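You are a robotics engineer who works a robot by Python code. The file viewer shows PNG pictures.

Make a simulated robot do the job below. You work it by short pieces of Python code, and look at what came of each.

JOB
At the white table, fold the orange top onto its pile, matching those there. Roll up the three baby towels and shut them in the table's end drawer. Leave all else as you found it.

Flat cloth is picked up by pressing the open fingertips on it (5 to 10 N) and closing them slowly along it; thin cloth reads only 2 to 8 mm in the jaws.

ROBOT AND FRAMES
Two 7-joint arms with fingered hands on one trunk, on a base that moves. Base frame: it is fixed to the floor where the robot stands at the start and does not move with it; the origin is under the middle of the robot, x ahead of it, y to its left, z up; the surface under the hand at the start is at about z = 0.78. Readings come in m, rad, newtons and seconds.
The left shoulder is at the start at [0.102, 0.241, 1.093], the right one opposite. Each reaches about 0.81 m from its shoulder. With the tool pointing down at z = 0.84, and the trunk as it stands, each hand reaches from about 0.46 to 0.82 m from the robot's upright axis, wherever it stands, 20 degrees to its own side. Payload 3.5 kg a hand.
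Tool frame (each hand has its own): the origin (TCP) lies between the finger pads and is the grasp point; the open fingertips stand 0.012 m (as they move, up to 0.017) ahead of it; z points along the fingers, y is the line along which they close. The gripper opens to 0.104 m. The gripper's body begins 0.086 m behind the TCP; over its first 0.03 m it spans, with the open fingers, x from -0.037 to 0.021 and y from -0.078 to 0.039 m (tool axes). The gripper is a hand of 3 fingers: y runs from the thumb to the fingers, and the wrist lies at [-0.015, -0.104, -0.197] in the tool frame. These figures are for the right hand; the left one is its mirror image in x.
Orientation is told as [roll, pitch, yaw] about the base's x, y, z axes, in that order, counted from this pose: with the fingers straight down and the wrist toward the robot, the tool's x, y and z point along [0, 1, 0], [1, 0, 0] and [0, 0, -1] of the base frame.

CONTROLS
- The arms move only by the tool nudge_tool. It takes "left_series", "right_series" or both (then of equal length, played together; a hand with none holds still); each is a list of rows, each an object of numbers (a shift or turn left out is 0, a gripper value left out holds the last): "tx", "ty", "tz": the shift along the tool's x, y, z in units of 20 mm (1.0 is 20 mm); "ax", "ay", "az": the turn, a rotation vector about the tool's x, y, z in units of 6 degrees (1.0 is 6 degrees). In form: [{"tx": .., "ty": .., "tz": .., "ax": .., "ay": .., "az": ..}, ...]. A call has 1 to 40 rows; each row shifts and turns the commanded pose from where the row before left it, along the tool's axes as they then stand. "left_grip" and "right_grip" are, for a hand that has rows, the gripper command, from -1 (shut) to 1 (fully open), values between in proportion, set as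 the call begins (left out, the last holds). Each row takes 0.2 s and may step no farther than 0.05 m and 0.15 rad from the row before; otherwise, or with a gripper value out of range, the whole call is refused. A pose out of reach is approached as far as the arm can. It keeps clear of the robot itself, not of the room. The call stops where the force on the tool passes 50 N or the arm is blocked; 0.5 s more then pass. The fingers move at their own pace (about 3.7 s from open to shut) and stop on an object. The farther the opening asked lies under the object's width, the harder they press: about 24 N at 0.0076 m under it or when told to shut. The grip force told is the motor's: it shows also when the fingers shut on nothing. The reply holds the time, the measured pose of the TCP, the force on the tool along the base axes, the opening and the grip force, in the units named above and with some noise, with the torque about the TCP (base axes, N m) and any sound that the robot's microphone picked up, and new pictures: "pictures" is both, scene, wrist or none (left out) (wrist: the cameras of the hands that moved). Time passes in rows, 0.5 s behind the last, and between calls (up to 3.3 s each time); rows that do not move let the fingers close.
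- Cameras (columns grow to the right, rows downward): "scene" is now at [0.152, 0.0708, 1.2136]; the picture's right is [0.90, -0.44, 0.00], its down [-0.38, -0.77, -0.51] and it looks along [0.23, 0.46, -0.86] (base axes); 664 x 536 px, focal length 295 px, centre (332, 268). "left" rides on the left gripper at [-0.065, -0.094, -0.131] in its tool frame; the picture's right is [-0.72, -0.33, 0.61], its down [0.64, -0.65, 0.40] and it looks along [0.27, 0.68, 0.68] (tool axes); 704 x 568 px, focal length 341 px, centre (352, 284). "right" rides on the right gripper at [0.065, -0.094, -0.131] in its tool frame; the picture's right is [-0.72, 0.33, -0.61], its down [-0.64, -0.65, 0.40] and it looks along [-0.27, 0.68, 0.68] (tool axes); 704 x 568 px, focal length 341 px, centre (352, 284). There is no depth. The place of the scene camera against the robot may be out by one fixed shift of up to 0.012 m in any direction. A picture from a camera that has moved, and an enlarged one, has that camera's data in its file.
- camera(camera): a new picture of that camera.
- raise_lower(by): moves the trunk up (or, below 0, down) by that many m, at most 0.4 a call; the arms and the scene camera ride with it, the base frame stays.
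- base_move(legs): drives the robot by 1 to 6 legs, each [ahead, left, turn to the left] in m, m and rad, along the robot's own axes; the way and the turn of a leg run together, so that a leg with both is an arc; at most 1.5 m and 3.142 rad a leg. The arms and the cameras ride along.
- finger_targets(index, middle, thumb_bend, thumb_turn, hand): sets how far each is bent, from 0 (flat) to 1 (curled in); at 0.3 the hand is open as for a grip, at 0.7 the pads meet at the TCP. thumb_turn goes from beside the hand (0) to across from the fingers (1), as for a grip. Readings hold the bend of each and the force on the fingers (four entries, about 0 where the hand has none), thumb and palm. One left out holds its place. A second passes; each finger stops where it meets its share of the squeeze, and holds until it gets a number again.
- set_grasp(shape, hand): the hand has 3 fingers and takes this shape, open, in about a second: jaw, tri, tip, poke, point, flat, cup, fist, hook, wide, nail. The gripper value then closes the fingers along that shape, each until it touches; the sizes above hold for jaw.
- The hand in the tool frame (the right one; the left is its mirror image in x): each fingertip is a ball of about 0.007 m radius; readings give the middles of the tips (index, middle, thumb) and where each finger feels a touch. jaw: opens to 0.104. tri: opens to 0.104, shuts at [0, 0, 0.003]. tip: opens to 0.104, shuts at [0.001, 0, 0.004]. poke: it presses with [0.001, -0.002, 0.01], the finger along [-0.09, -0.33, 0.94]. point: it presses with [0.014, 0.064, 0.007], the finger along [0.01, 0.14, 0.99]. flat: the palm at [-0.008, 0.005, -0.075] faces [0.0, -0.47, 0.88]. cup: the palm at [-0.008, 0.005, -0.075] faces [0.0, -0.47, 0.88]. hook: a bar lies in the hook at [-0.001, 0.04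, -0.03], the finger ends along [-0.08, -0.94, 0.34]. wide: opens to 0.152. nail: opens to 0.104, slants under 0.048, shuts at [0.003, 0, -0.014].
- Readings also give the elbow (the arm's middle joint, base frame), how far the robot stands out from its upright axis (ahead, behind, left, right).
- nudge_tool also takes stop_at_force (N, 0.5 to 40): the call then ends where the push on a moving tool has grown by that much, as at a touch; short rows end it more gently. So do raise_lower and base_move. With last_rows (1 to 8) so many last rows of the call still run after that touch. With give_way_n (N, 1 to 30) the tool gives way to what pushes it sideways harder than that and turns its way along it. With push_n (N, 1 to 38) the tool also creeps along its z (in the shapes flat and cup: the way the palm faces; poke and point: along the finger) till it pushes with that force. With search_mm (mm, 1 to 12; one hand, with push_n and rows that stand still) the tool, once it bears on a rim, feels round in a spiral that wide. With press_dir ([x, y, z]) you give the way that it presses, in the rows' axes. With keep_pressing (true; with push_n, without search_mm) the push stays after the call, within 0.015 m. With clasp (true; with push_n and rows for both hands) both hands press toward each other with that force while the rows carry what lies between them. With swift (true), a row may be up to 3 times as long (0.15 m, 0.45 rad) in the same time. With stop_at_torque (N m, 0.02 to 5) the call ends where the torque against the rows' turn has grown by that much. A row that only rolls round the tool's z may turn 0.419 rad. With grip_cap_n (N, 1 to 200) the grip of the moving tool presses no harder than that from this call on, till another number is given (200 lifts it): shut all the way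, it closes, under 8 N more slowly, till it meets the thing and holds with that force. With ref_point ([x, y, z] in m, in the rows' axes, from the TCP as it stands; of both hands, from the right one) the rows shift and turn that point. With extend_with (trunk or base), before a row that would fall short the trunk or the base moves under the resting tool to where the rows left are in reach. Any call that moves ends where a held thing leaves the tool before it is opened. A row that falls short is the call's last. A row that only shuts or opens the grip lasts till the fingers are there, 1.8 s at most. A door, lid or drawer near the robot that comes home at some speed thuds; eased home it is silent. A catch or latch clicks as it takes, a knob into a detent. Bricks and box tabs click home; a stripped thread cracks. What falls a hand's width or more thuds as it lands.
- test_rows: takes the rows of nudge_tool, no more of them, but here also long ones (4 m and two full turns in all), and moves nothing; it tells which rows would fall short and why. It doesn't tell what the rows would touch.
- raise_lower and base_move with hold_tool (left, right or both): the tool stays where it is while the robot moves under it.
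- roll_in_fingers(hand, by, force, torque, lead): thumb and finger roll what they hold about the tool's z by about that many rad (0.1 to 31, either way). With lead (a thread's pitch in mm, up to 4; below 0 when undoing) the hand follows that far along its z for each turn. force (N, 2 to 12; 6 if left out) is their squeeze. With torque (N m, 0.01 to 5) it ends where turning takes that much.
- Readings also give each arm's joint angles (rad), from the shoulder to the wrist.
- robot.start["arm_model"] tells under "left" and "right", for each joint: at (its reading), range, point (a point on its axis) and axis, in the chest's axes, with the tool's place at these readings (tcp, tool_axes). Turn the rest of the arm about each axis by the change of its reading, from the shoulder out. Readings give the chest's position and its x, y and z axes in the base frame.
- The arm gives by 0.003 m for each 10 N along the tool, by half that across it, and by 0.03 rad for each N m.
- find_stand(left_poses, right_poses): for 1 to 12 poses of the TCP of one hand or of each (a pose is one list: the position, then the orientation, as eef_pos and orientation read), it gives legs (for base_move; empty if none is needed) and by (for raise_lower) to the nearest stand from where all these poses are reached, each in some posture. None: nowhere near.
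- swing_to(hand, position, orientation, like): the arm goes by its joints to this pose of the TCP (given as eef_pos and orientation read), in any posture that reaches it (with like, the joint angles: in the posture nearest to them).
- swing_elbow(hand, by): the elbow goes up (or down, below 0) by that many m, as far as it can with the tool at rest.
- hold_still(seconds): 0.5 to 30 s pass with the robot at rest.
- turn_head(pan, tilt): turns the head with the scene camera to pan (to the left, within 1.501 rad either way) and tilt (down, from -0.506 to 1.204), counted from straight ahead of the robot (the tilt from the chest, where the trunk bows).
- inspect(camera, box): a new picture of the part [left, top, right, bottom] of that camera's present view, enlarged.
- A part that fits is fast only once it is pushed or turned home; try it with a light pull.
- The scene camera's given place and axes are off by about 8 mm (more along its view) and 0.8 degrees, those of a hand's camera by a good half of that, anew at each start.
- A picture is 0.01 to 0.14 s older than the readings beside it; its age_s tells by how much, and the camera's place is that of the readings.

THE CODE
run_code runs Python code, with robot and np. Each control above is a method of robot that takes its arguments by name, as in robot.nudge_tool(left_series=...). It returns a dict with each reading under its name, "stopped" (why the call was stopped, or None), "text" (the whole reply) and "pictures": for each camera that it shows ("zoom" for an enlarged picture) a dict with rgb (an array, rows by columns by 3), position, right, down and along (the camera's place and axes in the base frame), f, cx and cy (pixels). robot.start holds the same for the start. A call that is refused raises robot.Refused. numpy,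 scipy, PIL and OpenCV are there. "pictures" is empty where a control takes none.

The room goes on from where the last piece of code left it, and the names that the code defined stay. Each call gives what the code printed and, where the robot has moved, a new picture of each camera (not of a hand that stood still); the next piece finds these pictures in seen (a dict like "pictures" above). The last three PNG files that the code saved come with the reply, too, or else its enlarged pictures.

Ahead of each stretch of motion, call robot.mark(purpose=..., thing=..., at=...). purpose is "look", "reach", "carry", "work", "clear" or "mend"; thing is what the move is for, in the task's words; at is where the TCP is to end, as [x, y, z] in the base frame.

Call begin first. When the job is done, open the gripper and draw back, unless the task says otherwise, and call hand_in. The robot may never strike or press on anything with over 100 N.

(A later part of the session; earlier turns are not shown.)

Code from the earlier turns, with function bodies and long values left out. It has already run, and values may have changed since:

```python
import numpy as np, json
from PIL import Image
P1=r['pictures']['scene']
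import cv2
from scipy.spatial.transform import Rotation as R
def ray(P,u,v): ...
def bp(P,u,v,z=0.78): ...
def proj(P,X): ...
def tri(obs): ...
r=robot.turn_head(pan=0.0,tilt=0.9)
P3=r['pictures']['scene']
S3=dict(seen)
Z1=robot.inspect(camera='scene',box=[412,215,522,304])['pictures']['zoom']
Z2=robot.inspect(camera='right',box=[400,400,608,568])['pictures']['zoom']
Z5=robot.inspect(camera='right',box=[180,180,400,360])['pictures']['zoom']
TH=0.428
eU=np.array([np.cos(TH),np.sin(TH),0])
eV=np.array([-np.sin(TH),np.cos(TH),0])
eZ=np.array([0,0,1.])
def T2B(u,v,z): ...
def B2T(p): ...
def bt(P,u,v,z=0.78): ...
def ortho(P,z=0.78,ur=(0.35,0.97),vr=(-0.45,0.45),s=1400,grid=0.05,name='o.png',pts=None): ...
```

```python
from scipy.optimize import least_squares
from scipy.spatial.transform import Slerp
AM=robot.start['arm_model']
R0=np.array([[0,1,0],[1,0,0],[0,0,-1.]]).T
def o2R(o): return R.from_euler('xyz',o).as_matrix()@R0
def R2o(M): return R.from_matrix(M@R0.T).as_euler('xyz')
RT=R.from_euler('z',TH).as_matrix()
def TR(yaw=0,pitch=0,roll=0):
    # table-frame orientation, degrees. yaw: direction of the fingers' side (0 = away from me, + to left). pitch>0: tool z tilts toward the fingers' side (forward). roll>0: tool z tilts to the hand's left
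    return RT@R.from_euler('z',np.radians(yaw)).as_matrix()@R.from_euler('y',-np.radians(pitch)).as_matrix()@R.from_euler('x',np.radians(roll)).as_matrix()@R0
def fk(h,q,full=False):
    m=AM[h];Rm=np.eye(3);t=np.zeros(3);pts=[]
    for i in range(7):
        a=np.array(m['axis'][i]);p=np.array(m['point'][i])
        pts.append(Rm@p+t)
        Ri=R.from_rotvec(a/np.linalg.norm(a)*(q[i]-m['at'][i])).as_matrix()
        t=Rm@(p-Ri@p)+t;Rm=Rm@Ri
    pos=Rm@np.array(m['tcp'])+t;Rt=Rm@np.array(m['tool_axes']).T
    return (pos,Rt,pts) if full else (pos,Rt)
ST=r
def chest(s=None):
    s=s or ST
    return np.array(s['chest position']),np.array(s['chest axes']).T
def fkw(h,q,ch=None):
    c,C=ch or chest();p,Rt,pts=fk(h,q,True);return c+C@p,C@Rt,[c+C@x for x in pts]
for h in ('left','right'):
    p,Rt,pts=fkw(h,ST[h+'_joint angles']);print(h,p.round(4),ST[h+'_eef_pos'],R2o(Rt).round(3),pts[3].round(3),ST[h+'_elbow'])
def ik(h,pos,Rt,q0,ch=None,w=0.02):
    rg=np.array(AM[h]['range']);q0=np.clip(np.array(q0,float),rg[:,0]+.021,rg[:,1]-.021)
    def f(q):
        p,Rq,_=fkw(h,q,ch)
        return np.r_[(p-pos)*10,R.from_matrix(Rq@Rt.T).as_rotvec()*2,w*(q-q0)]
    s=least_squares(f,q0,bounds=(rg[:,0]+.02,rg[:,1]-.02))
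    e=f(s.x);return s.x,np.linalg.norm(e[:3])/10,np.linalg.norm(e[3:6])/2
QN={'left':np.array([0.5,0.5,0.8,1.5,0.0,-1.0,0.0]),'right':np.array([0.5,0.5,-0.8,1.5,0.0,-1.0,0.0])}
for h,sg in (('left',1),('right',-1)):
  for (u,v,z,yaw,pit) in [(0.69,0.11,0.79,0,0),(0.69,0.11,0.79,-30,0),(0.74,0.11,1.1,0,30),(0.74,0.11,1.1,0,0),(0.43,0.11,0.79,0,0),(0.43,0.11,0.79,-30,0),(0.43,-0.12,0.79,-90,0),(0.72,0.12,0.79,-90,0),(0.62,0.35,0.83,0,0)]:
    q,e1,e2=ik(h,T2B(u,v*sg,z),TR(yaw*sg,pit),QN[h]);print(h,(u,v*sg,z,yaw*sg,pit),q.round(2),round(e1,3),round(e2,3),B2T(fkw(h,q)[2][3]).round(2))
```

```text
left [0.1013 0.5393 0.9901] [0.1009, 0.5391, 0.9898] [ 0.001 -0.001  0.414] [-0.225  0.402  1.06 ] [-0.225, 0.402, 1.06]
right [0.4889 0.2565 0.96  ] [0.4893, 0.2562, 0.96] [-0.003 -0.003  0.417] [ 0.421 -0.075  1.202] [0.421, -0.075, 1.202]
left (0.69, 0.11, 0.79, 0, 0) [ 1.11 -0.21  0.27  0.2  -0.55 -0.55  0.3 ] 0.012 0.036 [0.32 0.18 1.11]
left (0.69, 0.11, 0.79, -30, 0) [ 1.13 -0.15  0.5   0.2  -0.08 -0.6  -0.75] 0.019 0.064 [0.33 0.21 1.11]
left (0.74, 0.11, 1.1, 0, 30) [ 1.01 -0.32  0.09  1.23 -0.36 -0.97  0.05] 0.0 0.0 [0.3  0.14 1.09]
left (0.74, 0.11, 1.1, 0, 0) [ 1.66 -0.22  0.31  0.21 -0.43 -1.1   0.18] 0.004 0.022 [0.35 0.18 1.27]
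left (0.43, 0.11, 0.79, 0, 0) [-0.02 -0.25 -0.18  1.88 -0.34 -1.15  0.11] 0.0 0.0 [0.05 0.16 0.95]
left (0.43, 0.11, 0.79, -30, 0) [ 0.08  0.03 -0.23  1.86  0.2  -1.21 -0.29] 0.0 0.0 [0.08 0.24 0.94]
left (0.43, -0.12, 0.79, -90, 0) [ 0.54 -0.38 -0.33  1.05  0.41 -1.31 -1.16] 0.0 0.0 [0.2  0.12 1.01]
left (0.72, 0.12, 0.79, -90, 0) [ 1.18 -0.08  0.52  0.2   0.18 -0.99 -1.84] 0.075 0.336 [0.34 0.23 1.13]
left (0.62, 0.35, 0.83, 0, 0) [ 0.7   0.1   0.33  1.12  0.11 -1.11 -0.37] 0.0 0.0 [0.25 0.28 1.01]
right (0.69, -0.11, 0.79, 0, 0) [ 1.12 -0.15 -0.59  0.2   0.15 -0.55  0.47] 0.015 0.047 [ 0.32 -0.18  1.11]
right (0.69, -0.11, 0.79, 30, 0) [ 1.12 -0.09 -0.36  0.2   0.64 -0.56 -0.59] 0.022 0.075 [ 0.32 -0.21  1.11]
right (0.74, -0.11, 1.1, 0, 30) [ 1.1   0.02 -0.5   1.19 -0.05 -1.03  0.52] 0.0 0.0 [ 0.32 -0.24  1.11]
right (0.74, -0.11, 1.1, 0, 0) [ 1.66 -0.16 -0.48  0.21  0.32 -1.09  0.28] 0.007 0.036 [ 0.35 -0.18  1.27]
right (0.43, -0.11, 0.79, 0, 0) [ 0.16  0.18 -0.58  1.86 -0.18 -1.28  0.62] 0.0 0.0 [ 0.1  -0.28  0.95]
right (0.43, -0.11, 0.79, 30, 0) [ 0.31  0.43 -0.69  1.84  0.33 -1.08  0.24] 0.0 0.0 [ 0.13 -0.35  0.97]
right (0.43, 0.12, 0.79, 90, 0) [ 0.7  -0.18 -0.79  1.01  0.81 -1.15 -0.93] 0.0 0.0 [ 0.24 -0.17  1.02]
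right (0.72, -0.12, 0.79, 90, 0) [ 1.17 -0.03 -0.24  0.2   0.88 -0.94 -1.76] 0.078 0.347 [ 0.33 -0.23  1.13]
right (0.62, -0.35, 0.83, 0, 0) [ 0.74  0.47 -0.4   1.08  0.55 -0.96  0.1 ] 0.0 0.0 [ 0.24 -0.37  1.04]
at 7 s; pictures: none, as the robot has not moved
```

```python
from scipy.interpolate import PchipInterpolator
def upd(r):
    global ST
    ST=r;return r
def cur(h): return np.array(ST[h+'_eef_pos'],float),o2R(ST[h+'_orientation'])
def curT(h): return B2T(ST[h+'_eef_pos'])
def ypr(M):
    a=R.from_matrix(RT.T@M@R0.T).as_euler('ZYX',degrees=True);return np.array([a[0],-a[1],a[2]])
def show(r=None,hs=('left','right')):
    r=r or ST
    print('t',r['time_s'],'stopped:',r['stopped'])
    for h in hs:
        print(' ',h,B2T(r[h+'_eef_pos']).round(4),'ypr',ypr(o2R(r[h+'_orientation'])).round(1),'F',B2T(r[h+'_contact_force']).round(1),'w',r[h+'_gripper_width'],'gf',r[h+'_gripper_force'],'ff',r[h+'_finger forces'],'q',np.round(r[h+'_joint angles'],2))
    ex=[l for l in r['text'].split('\n') if not l.startswith(('left_','right_','time_s','trunk travel','robot x','stands out','chest ','head pan'))]
    if ex: print('  |',' | '.join(ex))
def W(u,v,z,yaw=0,pitch=0,roll=0): return (T2B(u,v,z),TR(yaw,pitch,roll))
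def poses2rows(p0,M0,poses):
    rows=[];p,M=p0,M0
    for pn,Mn in poses:
        t=M.T@(pn-p)/0.02;a=R.from_matrix(M.T@Mn).as_rotvec()/np.radians(6)
        rows.append(dict(tx=float(t[0]),ty=float(t[1]),tz=float(t[2]),ax=float(a[0]),ay=float(a[1]),az=float(a[2])));p,M=pn,Mn
    return rows
def plan(paths,step=0.035,rstep=0.12,ease=0.35,start=None):
    hs=list(paths);K=max(len(paths[h]) for h in hs)
    full={h:[(start or {}).get(h) or cur(h)]+list(paths[h])+[paths[h][-1]]*(K-len(paths[h])) for h in hs}
    d=[max(max(np.linalg.norm(full[h][k+1][0]-full[h][k][0])/step,R.from_matrix(full[h][k][1].T@full[h][k+1][1]).magnitude()/rstep) for h in hs)+1e-3 for k in range(K)]
    t=np.r_[0,np.cumsum(d)];N=max(1,int(np.ceil(t[-1]*(1+ease*.3))))
    while True:
        s=np.arange(1,N+1)/N;s=(1-ease)*s+ease*(3*s**2-2*s**3);ts=np.clip(s*t[-1],0,t[-1]);out={};ok=True
        for h in hs:
            P=PchipInterpolator(t,np.array([w[0] for w in full[h]]))(ts)
            Ms=Slerp(t,R.from_matrix(np.array([w[1] for w in full[h]])))(ts).as_matrix()
            ps=list(zip(P,Ms));rows=poses2rows(*full[h][0],ps);out[h]=(rows,ps)
            for x in rows:
                if np.linalg.norm([x['tx'],x['ty'],x['tz']])*.02>0.049 or np.linalg.norm([x['ax'],x['ay'],x['az']])*np.radians(6)>0.147: ok=False
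        if ok: return out
        N+=1
def gv(w): return float(np.clip(2*w/0.104-1,-1,1))
def test(left=None,right=None,**k):
    paths={h:p for h,p in (('left',left),('right',right)) if p}
    out=plan(paths,**k);n=len(list(out.values())[0][0]);sub=int(np.ceil(n/40))
    a={}
    for h in out:
        ps=out[h][1];ps=ps[::-1][::sub][::-1];a[h+'_series']=poses2rows(*cur(h),ps)
    print(n,'rows:',robot.test_rows(**a)['text'])
def go(left=None,right=None,lw=None,rw=None,step=0.035,rstep=0.12,ease=0.35,pad=0,pre=0,quiet=False,**kw):
    paths={h:p for h,p in (('left',left),('right',right)) if p}
    out=plan(paths,step,rstep,ease)
    rows={h:[{'tx':0.0}]*pre+out[h][0]+[{'tx':0.0}]*pad for h in out};n=len(list(rows.values())[0])
    nch=int(np.ceil(n/40));sz=int(np.ceil(n/nch))
    for i in range(0,n,sz):
        a={h+'_series':rows[h][i:i+sz] for h in rows}
        if lw is not None and 'left' in rows:a['left_grip']=gv(lw)
        if rw is not None and 'right' in rows:a['right_grip']=gv(rw)
        r=upd(robot.nudge_tool(**a,**kw))
        if r['stopped']:break
    if not quiet or r['stopped']: show(r,tuple(paths))
    return r
def still(hs,n,w=None,quiet=False,**kw):
    a={h+'_series':[{'tx':0.0}]*n for h in hs}
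    if w is not None:
        for h in hs:a[h+'_grip']=gv(w)
    r=upd(robot.nudge_tool(**a,**kw))
    if not quiet or r['stopped']: show(r,tuple(hs))
    return r
def mark(purpose,thing,p): robot.mark(purpose=purpose,thing=thing,at=[float(x) for x in T2B(*p[:3])])
def cam(c='scene'): return robot.camera(camera=c)['pictures'][c]
def zoom(c,box): return robot.inspect(camera=c,box=[int(x) for x in box])['pictures']['zoom']
mark('reach','orange top (shoulders)',(0.65,0.03,0.96))
r=upd(robot.base_move(legs=[[0.10,0,0.012]]));show()
print(ST['robot x, y, heading'],ST['stands out'])
for h,sg in (('left',1),('right',-1)):
  for (u,v,z,yaw,pit) in [(0.69,0.11,0.79,0,0),(0.69,0.06,0.93,0,0),(0.74,0.11,1.1,0,20),(0.74,0.11,1.1,0,0),(0.43,0.11,0.79,0,0),(0.43,0.11,0.79,-30,0),(0.43,-0.12,0.79,-90,0),(0.72,0.12,0.79,-90,0),(0.72,0.12,0.79,-50,0)]:
    q,e1,e2=ik(h,T2B(u,v*sg,z),TR(yaw*sg,pit),QN[h]);print(h,(u,v*sg,z,yaw*sg,pit),q.round(2),round(e1,3),round(e2,3),B2T(fkw(h,q)[2][3]).round(2))
```

```text
t 7.9 stopped: None
  left [0.4203 0.4508 0.9886] ypr [-0.2 -0.3  0. ] F [ 0.7 -0.2 -0.1] w 0.1037 gf 0.1 ff [0.0, 0.0, 0.1, 0.0, 0.1, 0.1] q [-0.48  0.74  0.88  2.34  1.07 -1.45  0.06]
  right [0.6602 0.0343 0.9579] ypr [-0.1 -0.2 -0.2] F [0.8 0.2 0.1] w 0.1037 gf 0.1 ff [0.1, 0.0, 0.0, 0.0, 0.0, 0.1] q [ 1.54  0.09 -1.69  1.41 -2.33  1.31 -1.67]
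[0.0955, 0.0454, 0.426] [0.63, 0.24, 0.54, 0.3]
left (0.69, 0.11, 0.79, 0, 0) [ 0.52 -0.33  0.09  1.23 -0.36 -0.99  0.03] 0.0 0.0 [0.31 0.14 1.  ]
left (0.69, 0.06, 0.93, 0, 0) [ 0.64 -0.38 -0.11  1.48 -0.4  -1.42  0.14] 0.0 0.0 [0.33 0.12 1.02]
left (0.74, 0.11, 1.1, 0, 20) [ 0.83 -0.31 -0.09  1.71 -0.32 -1.46  0.04] 0.0 0.0 [0.38 0.15 1.05]
left (0.74, 0.11, 1.1, 0, 0) [ 1.11 -0.32  0.03  1.36 -0.32 -1.73  0.04] 0.0 0.0 [0.42 0.14 1.12]
left (0.43, 0.11, 0.79, 0, 0) [-0.38 -0.16 -0.33  2.16 -0.41 -1.1   0.2 ] 0.0 0.0 [0.05 0.18 0.97]
left (0.43, 0.11, 0.79, -30, 0) [-0.25  0.16 -0.34  2.17  0.12 -1.15 -0.15] 0.0 0.0 [0.09 0.28 0.95]
left (0.43, -0.12, 0.79, -90, 0) [ 0.24 -0.21 -0.66  1.53  0.42 -1.36 -0.9 ] 0.0 0.0 [0.23 0.16 0.96]
left (0.72, 0.12, 0.79, -90, 0) [ 1.15 -0.08  0.59  0.2   0.1  -1.21 -1.83] 0.021 0.106 [0.44 0.23 1.12]
left (0.72, 0.12, 0.79, -50, 0) [ 0.86 -0.15  0.28  0.73  0.27 -1.11 -1.11] 0.0 0.0 [0.39 0.2  1.05]
right (0.69, -0.11, 0.79, 0, 0) [ 0.62  0.07 -0.55  1.23 -0.01 -1.08  0.56] 0.0 0.0 [ 0.33 -0.25  0.99]
right (0.69, -0.06, 0.93, 0, 0) [ 0.77 -0.02 -0.55  1.48 -0.01 -1.5   0.55] 0.0 0.0 [ 0.37 -0.22  1.02]
right (0.74, -0.11, 1.1, 0, 20) [ 0.95  0.07 -0.47  1.7  -0.   -1.53  0.47] 0.0 0.0 [ 0.41 -0.25  1.06]
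right (0.74, -0.11, 1.1, 0, 0) [ 1.19  0.03 -0.45  1.35  0.21 -1.74  0.44] 0.0 0.0 [ 0.44 -0.24  1.13]
right (0.43, -0.11, 0.79, 0, 0) [-0.17  0.24 -0.63  2.16 -0.37 -1.29  0.68] 0.0 0.0 [ 0.11 -0.3   0.95]
right (0.43, -0.11, 0.79, 30, 0) [-0.    0.54 -0.71  2.17  0.1  -1.1   0.38] 0.0 0.0 [ 0.16 -0.38  0.98]
right (0.43, 0.12, 0.79, 90, 0) [ 0.53  0.03 -1.07  1.52  0.71 -1.14 -0.54] 0.0 0.0 [ 0.3  -0.23  0.98]
right (0.72, -0.12, 0.79, 90, 0) [ 1.14 -0.02 -0.19  0.2   0.84 -1.17 -1.75] 0.021 0.108 [ 0.44 -0.23  1.12]
right (0.72, -0.12, 0.79, 50, 0) [ 0.89  0.09 -0.45  0.72  0.84 -0.96 -0.84] 0.0 0.0 [ 0.4  -0.26  1.05]
at 8 s; pictures: scene, right, left
```

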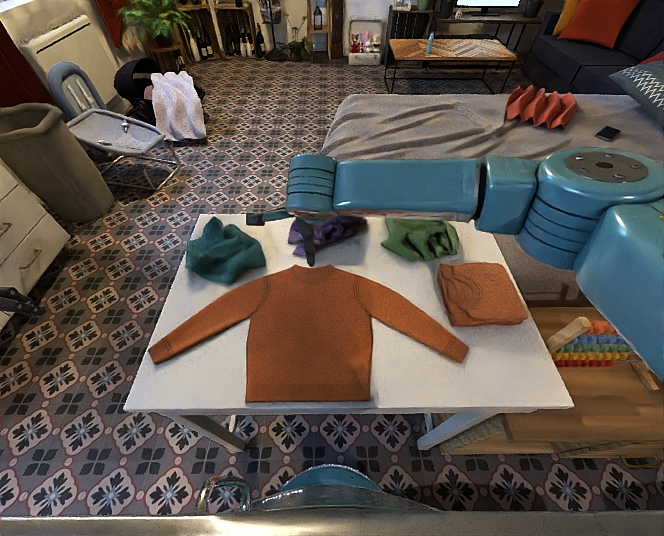

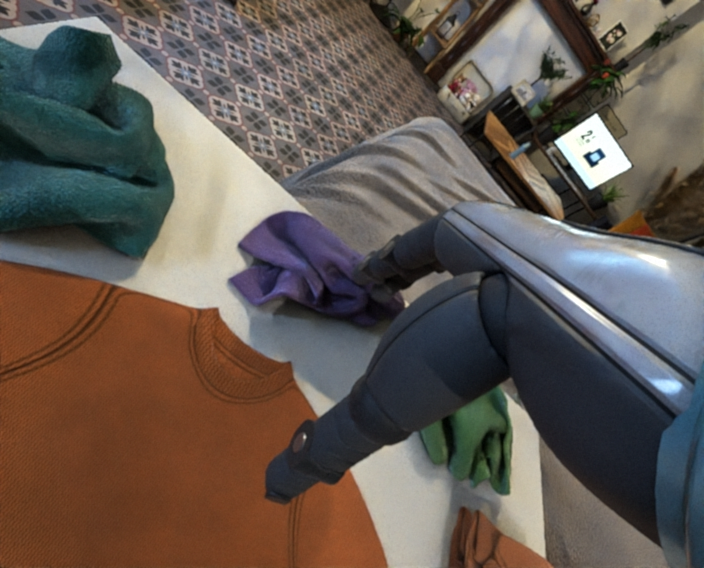

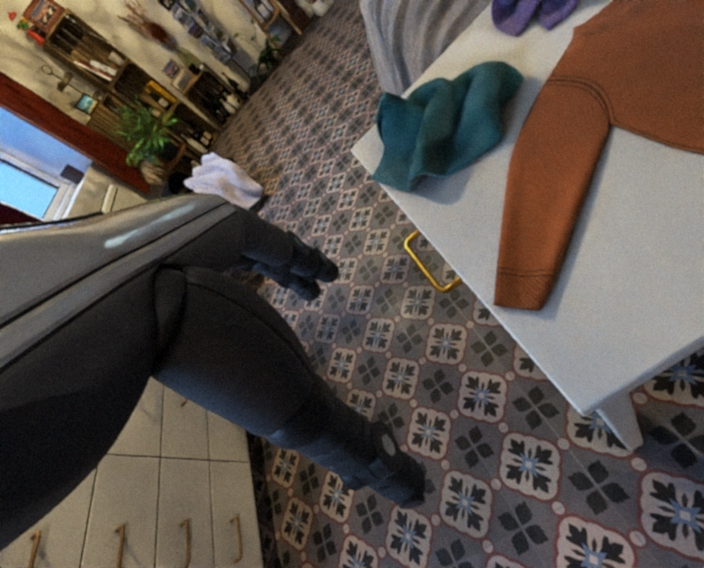

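```python
S4=dict(seen)
qa=np.array(ST['right_joint angles'])
qb,_,_=ik('right',*W(0.67,-0.06,0.94),[0.8,0.15,-0.65,1.48,0.1,-1.45,0.55]);print(qb.round(2))
for s in np.linspace(0,1,9):
    p,M,pts=fkw('right',qa+(qb-qa)*s);print(round(s,2),B2T(p).round(3),B2T(M[:,2]).round(2),B2T(pts[3]).round(2))
def tips(h,s=None):
    s=s or ST
    return np.array(s[h+'_eef_pos'])+np.array(s[h+'_fingertips'])@o2R(s[h+'_orientation']).T
Z=zoom('scene',[225,235,395,372]);Z6=Z
im=Z['rgb'].copy()
for t in tips('right'):
    q=proj(Z,t);cv2.circle(im,(int(q[0]),int(q[1])),3,(0,255,0),-1)
Image.fromarray(im).save('a.png')
ortho(S4['scene'],name='o4.png')
X,e=tri([(S4['right'],217,308),(S3['right'],266.5,241.5)]);print(B2T(X),e)
X,e=tri([(S4['right'],291,361),(S3['right'],324,290)]);print(B2T(X),e)
print(bt(S4['right'],217,308,0.783),bt(S4['right'],291,361,0.783),bt(S4['left'],578,25,0.783),bt(S4['left'],496,304,0.783),bt(S4['left'],585,415,0.78),bt(S4['scene'],123,410))
```

```text
[ 0.78  0.06 -0.66  1.59  0.07 -1.58  0.65]
0.0 [0.66  0.035 0.958] [-0. -0. -1.] [ 0.46 -0.24  1.2 ]
0.12 [0.587 0.159 0.983] [-0.31  0.61 -0.73] [ 0.46 -0.24  1.18]
0.25 [0.552 0.236 1.084] [-0.35  0.93 -0.06] [ 0.45 -0.24  1.15]
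0.38 [0.582 0.239 1.199] [-0.01  0.82  0.57] [ 0.44 -0.24  1.13]
0.5 [0.66  0.178 1.261] [0.52 0.39 0.76] [ 0.43 -0.24  1.11]
0.62 [0.74  0.087 1.239] [ 0.92 -0.07  0.4 ] [ 0.42 -0.24  1.08]
0.75 [0.777 0.006 1.147] [ 0.92 -0.31 -0.26] [ 0.41 -0.24  1.06]
0.88 [ 0.75  -0.043  1.031] [ 0.54 -0.25 -0.8 ] [ 0.39 -0.24  1.04]
1.0 [ 0.67 -0.06  0.94] [ 0.  0. -1.] [ 0.37 -0.24  1.02]
[0.73222333 0.08942186 0.77896247] [array([ 0., -0.]), array([-0., -0.])]
[ 0.73805763 -0.00333219  0.77262656] [array([-0.2, -0.1]), array([0.1, 0.1])]
[0.73007066 0.08958881 0.783     ] [ 7.32494466e-01 -1.57336999e-04  7.83000000e-01] [0.74100627 0.08530973 0.783     ] [0.50407811 0.38644445 0.783     ] [0.38319475 0.3922032  0.78      ] [0.38754966 0.38857661 0.78      ]
at 8 s; pictures: a.png, o4.png
```

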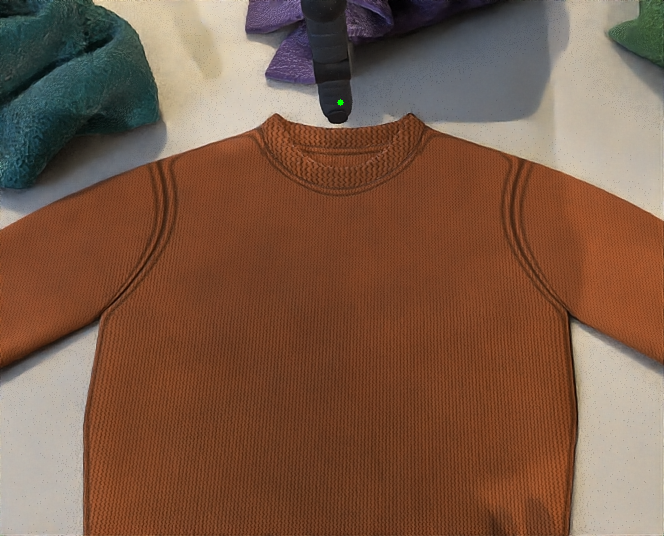

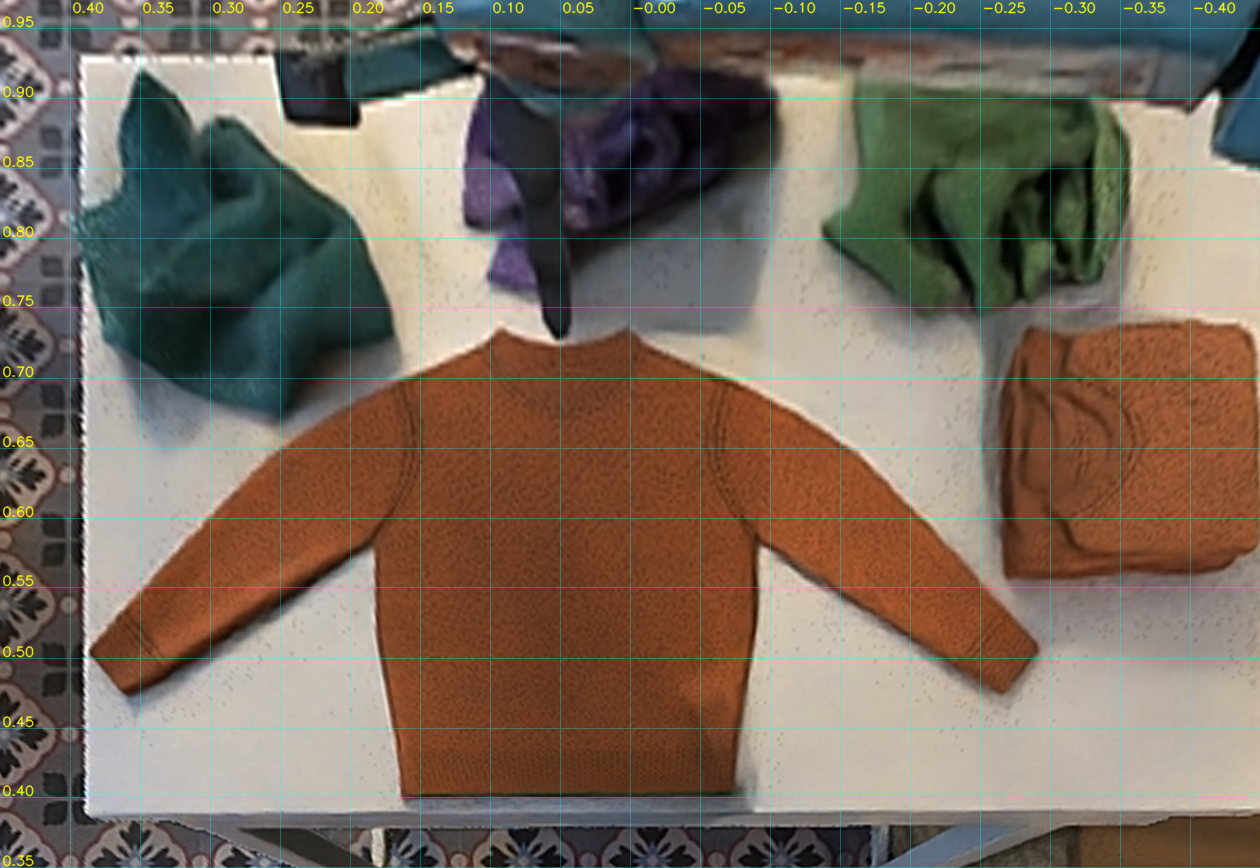

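```python
def swing(h,w,like=None):
    a=dict(hand=h,position=[float(x) for x in w[0]],orientation=[float(x) for x in R2o(w[1])])
    if like is not None:a['like']=[float(x) for x in like]
    r=upd(robot.swing_to(**a));show(r,(h,));return r
mark('reach','orange top (right shoulder)',(0.67,-0.06,0.94))
try:
    swing('right',W(0.67,-0.06,0.94),qb)
except robot.Refused as e: print('refused',e)
```

```text
t 12.1 stopped: None
  right [ 0.6694 -0.0597  0.9399] ypr [-0.2  0.1  0. ] F [ 0.4 -0.5  0. ] w 0.1037 gf 0.1 ff [0.0, 0.1, 0.0, 0.0, 0.0, 0.0] q [ 0.79  0.06 -0.66  1.57  0.08 -1.57  0.66]
at 12 s; pictures: scene, right, left
```

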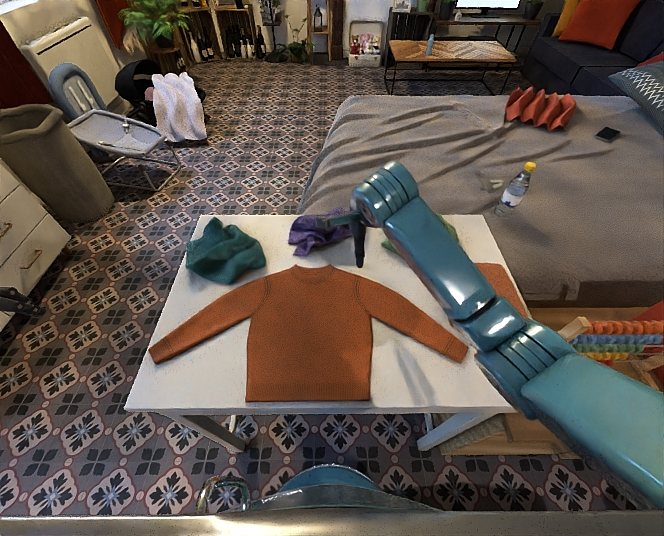

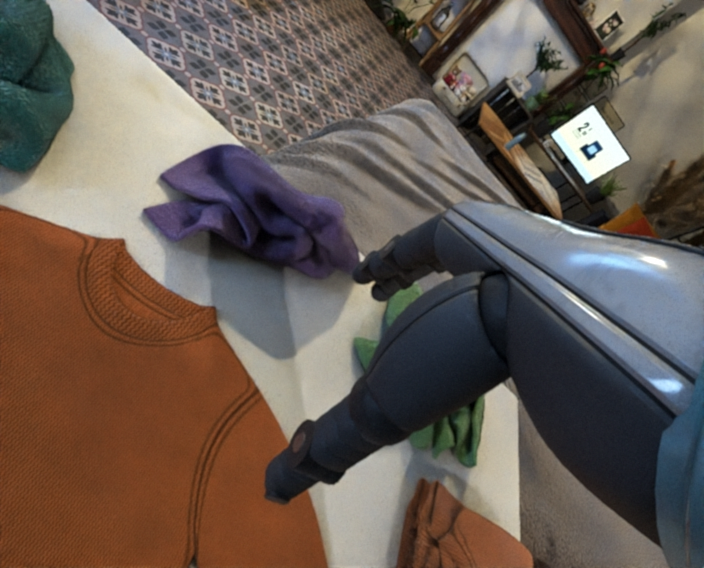

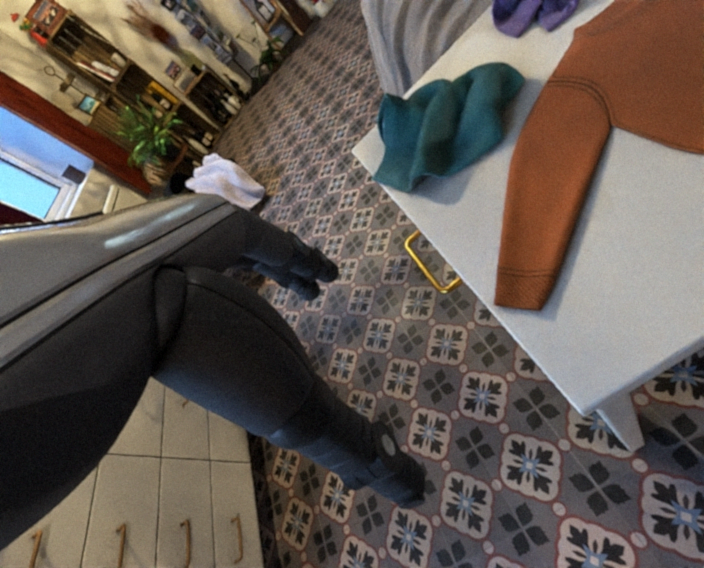

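```python
S5=dict(seen)
mark('reach','orange top (both shoulders)',(0.672,0.15,0.80))
L=[W(0.60,0.24,0.93),W(0.668,0.153,0.86),W(0.672,0.150,0.806)]
Rr=[W(0.671,-0.058,0.90),W(0.672,-0.057,0.85),W(0.672,-0.057,0.806)]
test(L,Rr)
go(L,Rr,lw=0.042,rw=0.042)
print(ST['left_fingertips'],ST['right_fingertips'])
```

```text
15 rows: every row is in reach
left fingertips at the last pose, as now bent (base frame): [[0.604, 0.434, 0.803], [0.598, 0.45, 0.802], [0.495, 0.391, 0.804]]
right fingertips at the last pose, as now bent (base frame): [[0.686, 0.256, 0.803], [0.694, 0.241, 0.802], [0.582, 0.202, 0.804]]
t 15.6 stopped: None
  left [0.6719 0.15   0.8063] ypr [-0.2 -0.   0. ] F [-0.   0.1  0.2] w 0.0435 gf 0.0 ff [0.1, 0.1, 0.1, 0.1, 0.0, 0.0] q [ 0.6   0.27 -0.65  1.41  0.14 -1.14  0.62]
  right [ 0.6714 -0.0575  0.8065] ypr [ 0.4 -0.  -0.2] F [0.1 0.  0.8] w 0.0405 gf 0.1 ff [0.0, 0.0, 0.0, 0.0, 0.0, 0.0] q [ 0.69  0.07 -0.78  1.26  0.01 -1.17  0.76]
  | left joints allow a turn about the tool's z of: [1.571, -1.396] | right joints allow a turn about the tool's z of: [1.047, -1.396]
[[-0.0058, 0.029, 0.0046], [0.0106, 0.0281, 0.0041], [0.0002, -0.028, 0.0029]] [[0.0063, 0.0279, 0.0039], [-0.0114, 0.0285, 0.0038], [-0.0008, -0.0289, 0.0026]]
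at 16 s; pictures: scene, right, left
```

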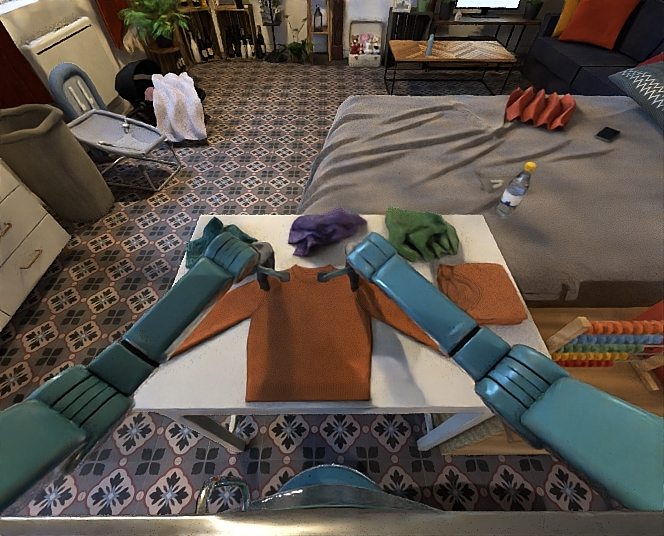

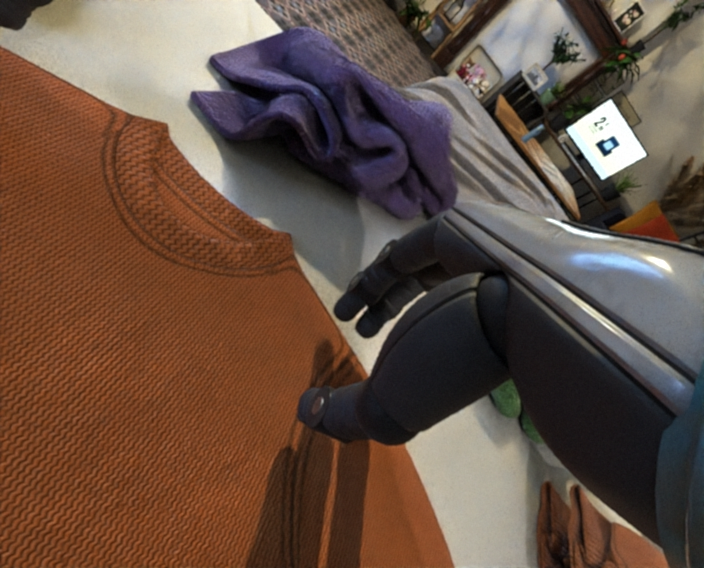

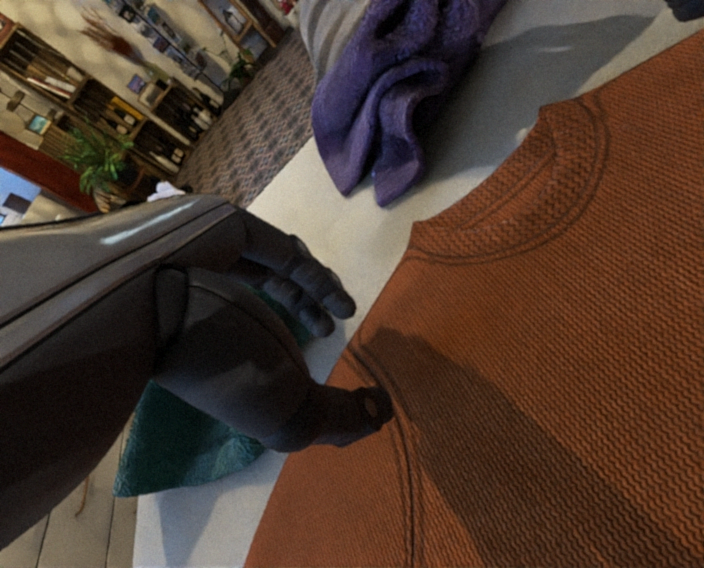

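```python
S6=dict(seen)
mark('reach','orange top (pinch both shoulders)',(0.672,0.15,0.793))
still(['left','right'],7,push_n=6)
print(ST['left_fingertips'],ST['right_fingertips'])
still(['left','right'],10,w=0,push_n=6)
print(ST['left_fingertips'],ST['right_fingertips'])
```

```text
t 17.5 stopped: None
  left [0.6727 0.15   0.7927] ypr [-0.2  0.2 -0. ] F [0.1 0.3 6.2] w 0.0422 gf 0.1 ff [0.0, 0.0, 0.0, 0.0, 0.1, 0.0] q [ 0.6   0.26 -0.65  1.36  0.13 -1.09  0.63]
  right [ 0.6718 -0.0574  0.7932] ypr [ 0.5  0.1 -0.1] F [ 0.  -1.1  5.6] w 0.0415 gf 0.1 ff [0.1, 0.0, 0.0, 0.0, 0.0, 0.1] q [ 0.68  0.06 -0.78  1.21  0.   -1.12  0.77]
  | left joints allow a turn about the tool's z of: [1.396, -1.396] | right joints allow a turn about the tool's z of: [1.047, -1.396]
[[-0.0062, 0.0264, 0.004], [0.0106, 0.0281, 0.0041], [-0.0003, -0.0285, 0.0027]] [[0.0063, 0.0279, 0.0039], [-0.0114, 0.0285, 0.0038], [-0.0008, -0.0289, 0.0026]]
t 21.6 stopped: None
  left [0.6721 0.1498 0.7932] ypr [-0.2  0.2 -0.1] F [-0.9 -1.   5.1] w 0.0 gf 23.8 ff [0.1, 0.0, 0.0, 0.0, 0.0, 0.1] q [ 0.6   0.26 -0.65  1.37  0.13 -1.09  0.62]
  right [ 0.6717 -0.0561  0.7935] ypr [0.5 0.3 0. ] F [-1.4  0.3  6.9] w 0.0 gf 23.7 ff [0.1, 0.0, 0.0, 0.0, 0.0, 0.0] q [ 0.68  0.06 -0.78  1.21  0.   -1.12  0.77]
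  | left joints allow a turn about the tool's z of: [1.396, -1.396] | right joints allow a turn about the tool's z of: [1.047, -1.396]
[[-0.0066, 0.0033, 0.0037], [0.0092, 0.0021, 0.0034], [0.0005, -0.0097, 0.003]] [[0.0062, 0.0015, 0.0041], [-0.0078, 0.0029, 0.0036], [-0.0015, -0.0116, 0.0034]]
at 22 s; pictures: scene, right, left
```

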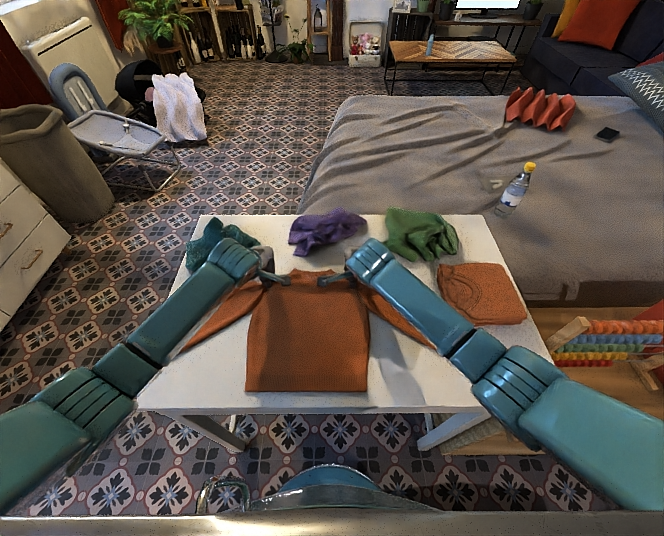

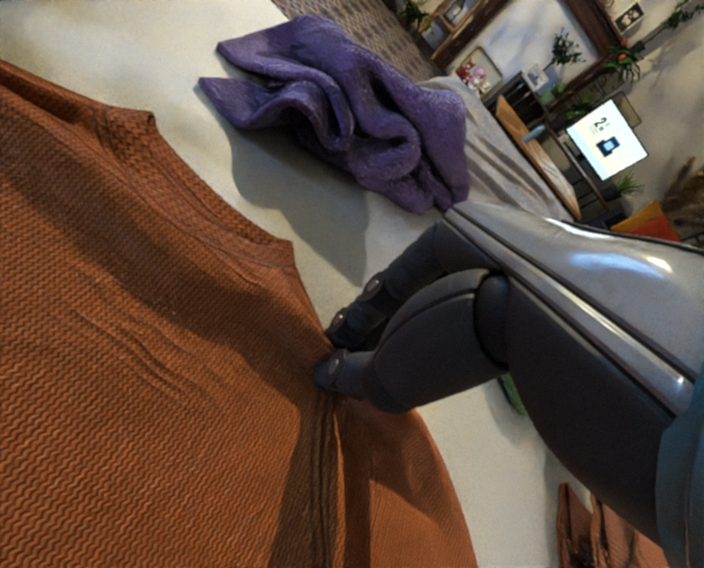

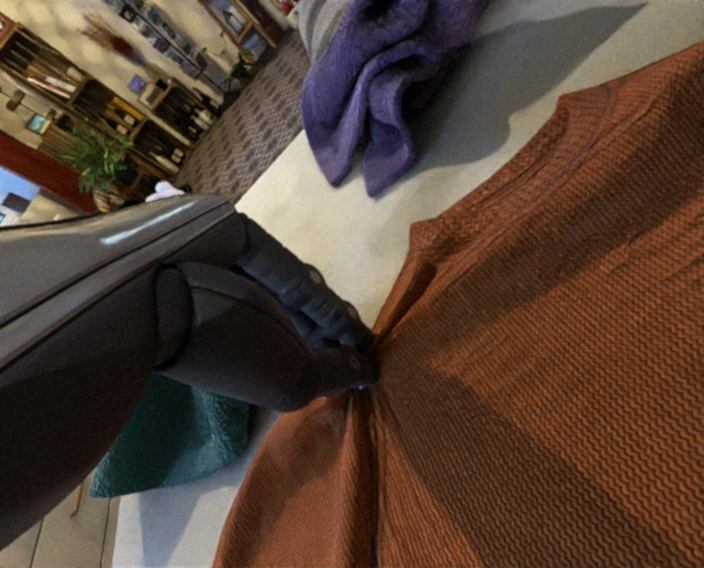

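```python
mark('work','orange top (lift to turn it over)',(0.64,0.13,0.92))
go([W(0.668,0.149,0.83),W(0.64,0.13,0.92)],[W(0.668,-0.057,0.83),W(0.64,-0.076,0.92)],step=0.022)
```

```text
t 23.5 stopped: None
  left [0.6403 0.1304 0.9159] ypr [ 0.4 -0.   0. ] F [ 0.1 -0.5 -0.4] w 0.0 gf 23.7 ff [0.0, 0.0, 0.0, 0.0, 0.0, 0.0] q [ 0.64  0.28 -0.61  1.78  0.17 -1.54  0.65]
  right [ 0.6413 -0.0775  0.917 ] ypr [-0.  -0.2 -0. ] F [-0.4  0.5  0.1] w 0.0 gf 23.9 ff [0.0, 0.0, 0.0, 0.0, 0.0, 0.0] q [ 0.74  0.2  -0.76  1.7   0.14 -1.56  0.77]
  | left joints allow a turn about the tool's z of: [2.269, -1.396] | right joints allow a turn about the tool's z of: [1.222, -2.269]
at 24 s; pictures: scene, right, left
```

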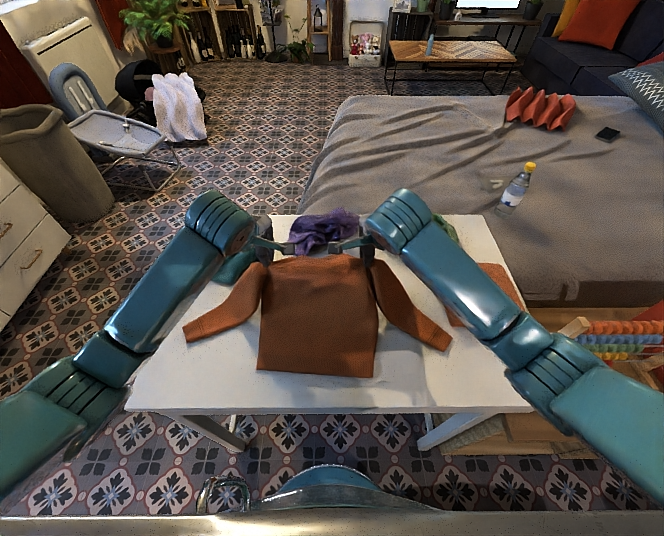

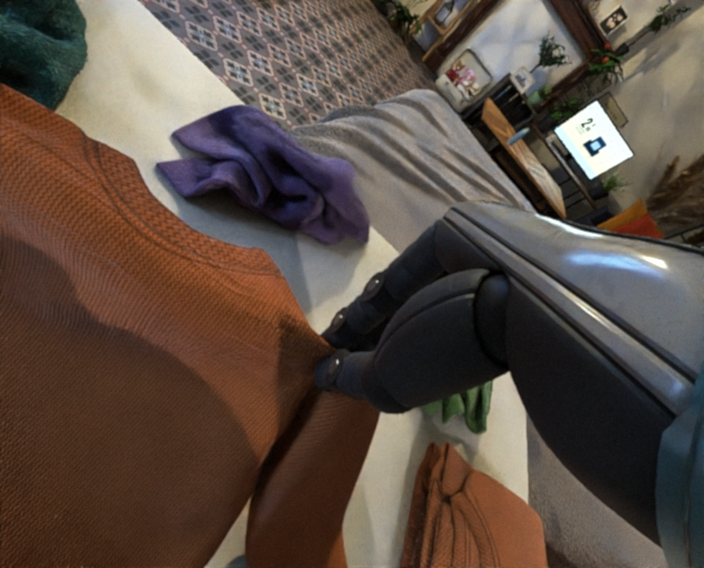

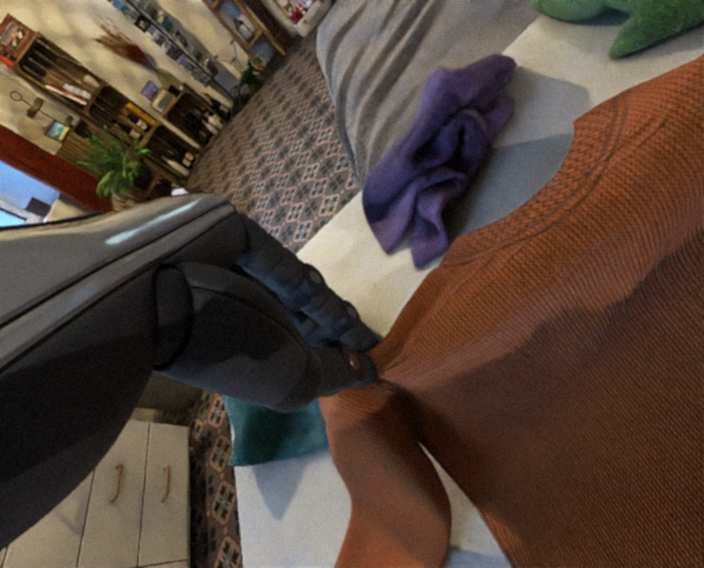

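```python
mark('work','orange top (lift to turn it over)',(0.72,0.10,1.11))
L=[W(0.64,0.11,1.02,-12,12),W(0.67,0.10,1.10,-22,22),W(0.72,0.098,1.11,-25,25)]
Rr=[W(0.64,-0.097,1.02,12,12),W(0.67,-0.107,1.10,22,22),W(0.72,-0.109,1.11,25,25)]
test(L,Rr)
go(L,Rr,step=0.025,pad=2)
```

```text
8 rows: every row is in reach
left fingertips at the last pose, as now bent (base frame): [[0.62, 0.381, 1.108], [0.619, 0.397, 1.108], [0.609, 0.388, 1.104]]
right fingertips at the last pose, as now bent (base frame): [[0.698, 0.206, 1.106], [0.71, 0.197, 1.107], [0.696, 0.193, 1.102]]
t 26.7 stopped: None
  left [0.7205 0.097  1.1101] ypr [-25.1  24.6   0.1] F [-1.6 -1.  -0.4] w 0.0 gf 24.4 ff [0.1, 0.0, 0.1, 0.0, 0.0, 0.1] q [ 0.94  0.32 -0.49  1.78  0.52 -1.28  0.24]
  right [ 0.7201 -0.1089  1.1098] ypr [24.6 24.7 -0. ] F [ 0.8 -0.  -0.5] w 0.0 gf 24.1 ff [0.1, 0.0, 0.0, 0.0, 0.0, 0.0] q [ 0.96  0.37 -0.53  1.79  0.56 -1.25  0.28]
  | left joints allow a turn about the tool's z of: [2.094, -1.92] | right joints allow a turn about the tool's z of: [1.92, -2.094]
at 27 s; pictures: scene, right, left
```

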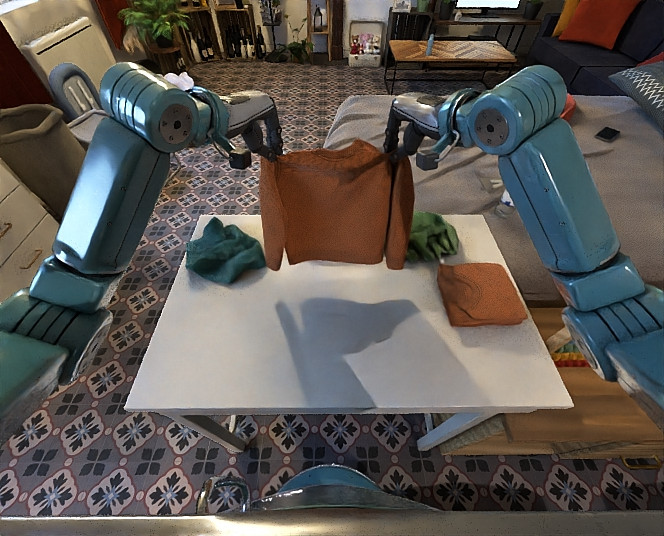

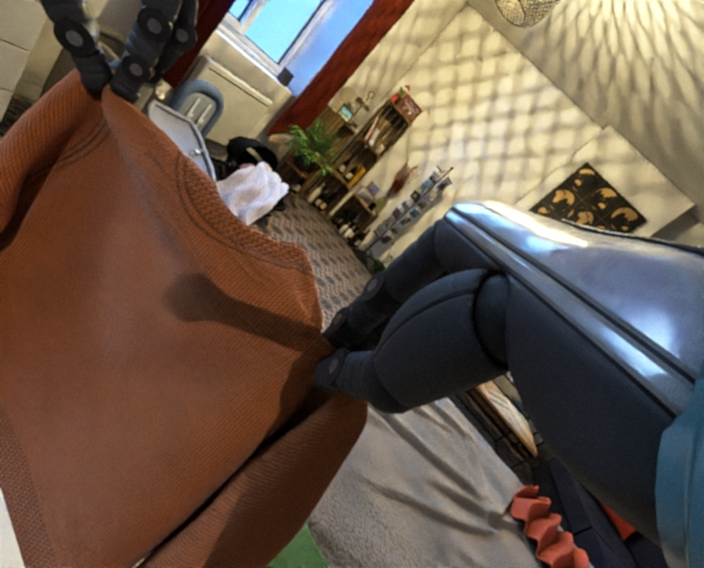

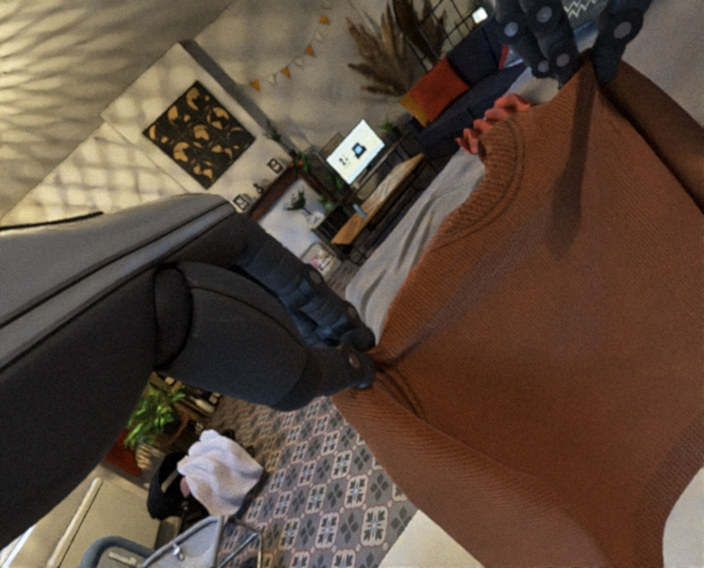

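```python
S7=dict(seen)
Z=zoom('scene',[230,120,450,298])
Z7=Z
def bu(P,u,v,U):
    o,d=ray(P,u,v);t=(U-o@eU)/(d@eU);return B2T(o+t*d)
for n,p in dict(cuffL=(274,269),cuffR=(396,268),hem=(335,262)).items(): print(n,bu(S7['scene'],*p,0.72).round(3),bu(S7['scene'],*p,0.70).round(3))
```

```text
cuffL [0.72  0.147 0.779] [0.7   0.141 0.805]
cuffR [ 0.72  -0.167  0.782] [ 0.7   -0.16   0.807]
hem [ 0.72  -0.01   0.807] [ 0.7   -0.01   0.831]
at 31 s; pictures: 032_zoom.png
```

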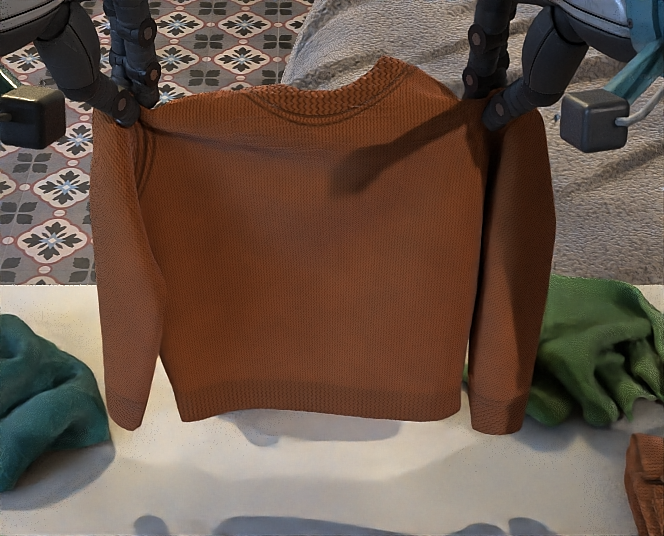

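```python
mark('work','orange top (lay it face down)',(0.465,0.10,0.803))
pp=[(0.742,1.10,25),(0.722,1.06,25),(0.62,0.958,22),(0.52,0.86,15),(0.465,0.803,10)]
L=[W(u,0.099,z,-25,p) for u,z,p in pp];Rr=[W(u,-0.111,z,25,p) for u,z,p in pp]
test(L,Rr)
go(L,Rr,step=0.02,pad=1)
```

```text
14 rows: every row is in reach
left fingertips at the last pose, as now bent (base frame): [[0.387, 0.276, 0.799], [0.386, 0.292, 0.8], [0.375, 0.283, 0.798]]
right fingertips at the last pose, as now bent (base frame): [[0.467, 0.097, 0.799], [0.479, 0.088, 0.799], [0.465, 0.084, 0.798]]
t 36.5 stopped: None
  left [0.4661 0.0984 0.8023] ypr [-24.9  10.2  -0.1] F [-1.2 -1.3  0.4] w 0.0 gf 23.9 ff [0.0, 0.0, 0.1, 0.0, 0.0, 0.0] q [-0.06  0.47 -0.64  2.12 -0.03 -0.93  0.42]
  right [ 0.4655 -0.1107  0.8027] ypr [25.2 10.2  0.1] F [1.3 0.9 0. ] w 0.0 gf 23.8 ff [0.1, 0.0, 0.1, 0.0, 0.0, 0.0] q [-0.03  0.53 -0.67  2.13 -0.01 -0.92  0.47]
  | left joints allow a turn about the tool's z of: [5.061, -0.698] | right joints allow a turn about the tool's z of: [0.873, -5.061]
at 36 s; pictures: scene, right, left
```

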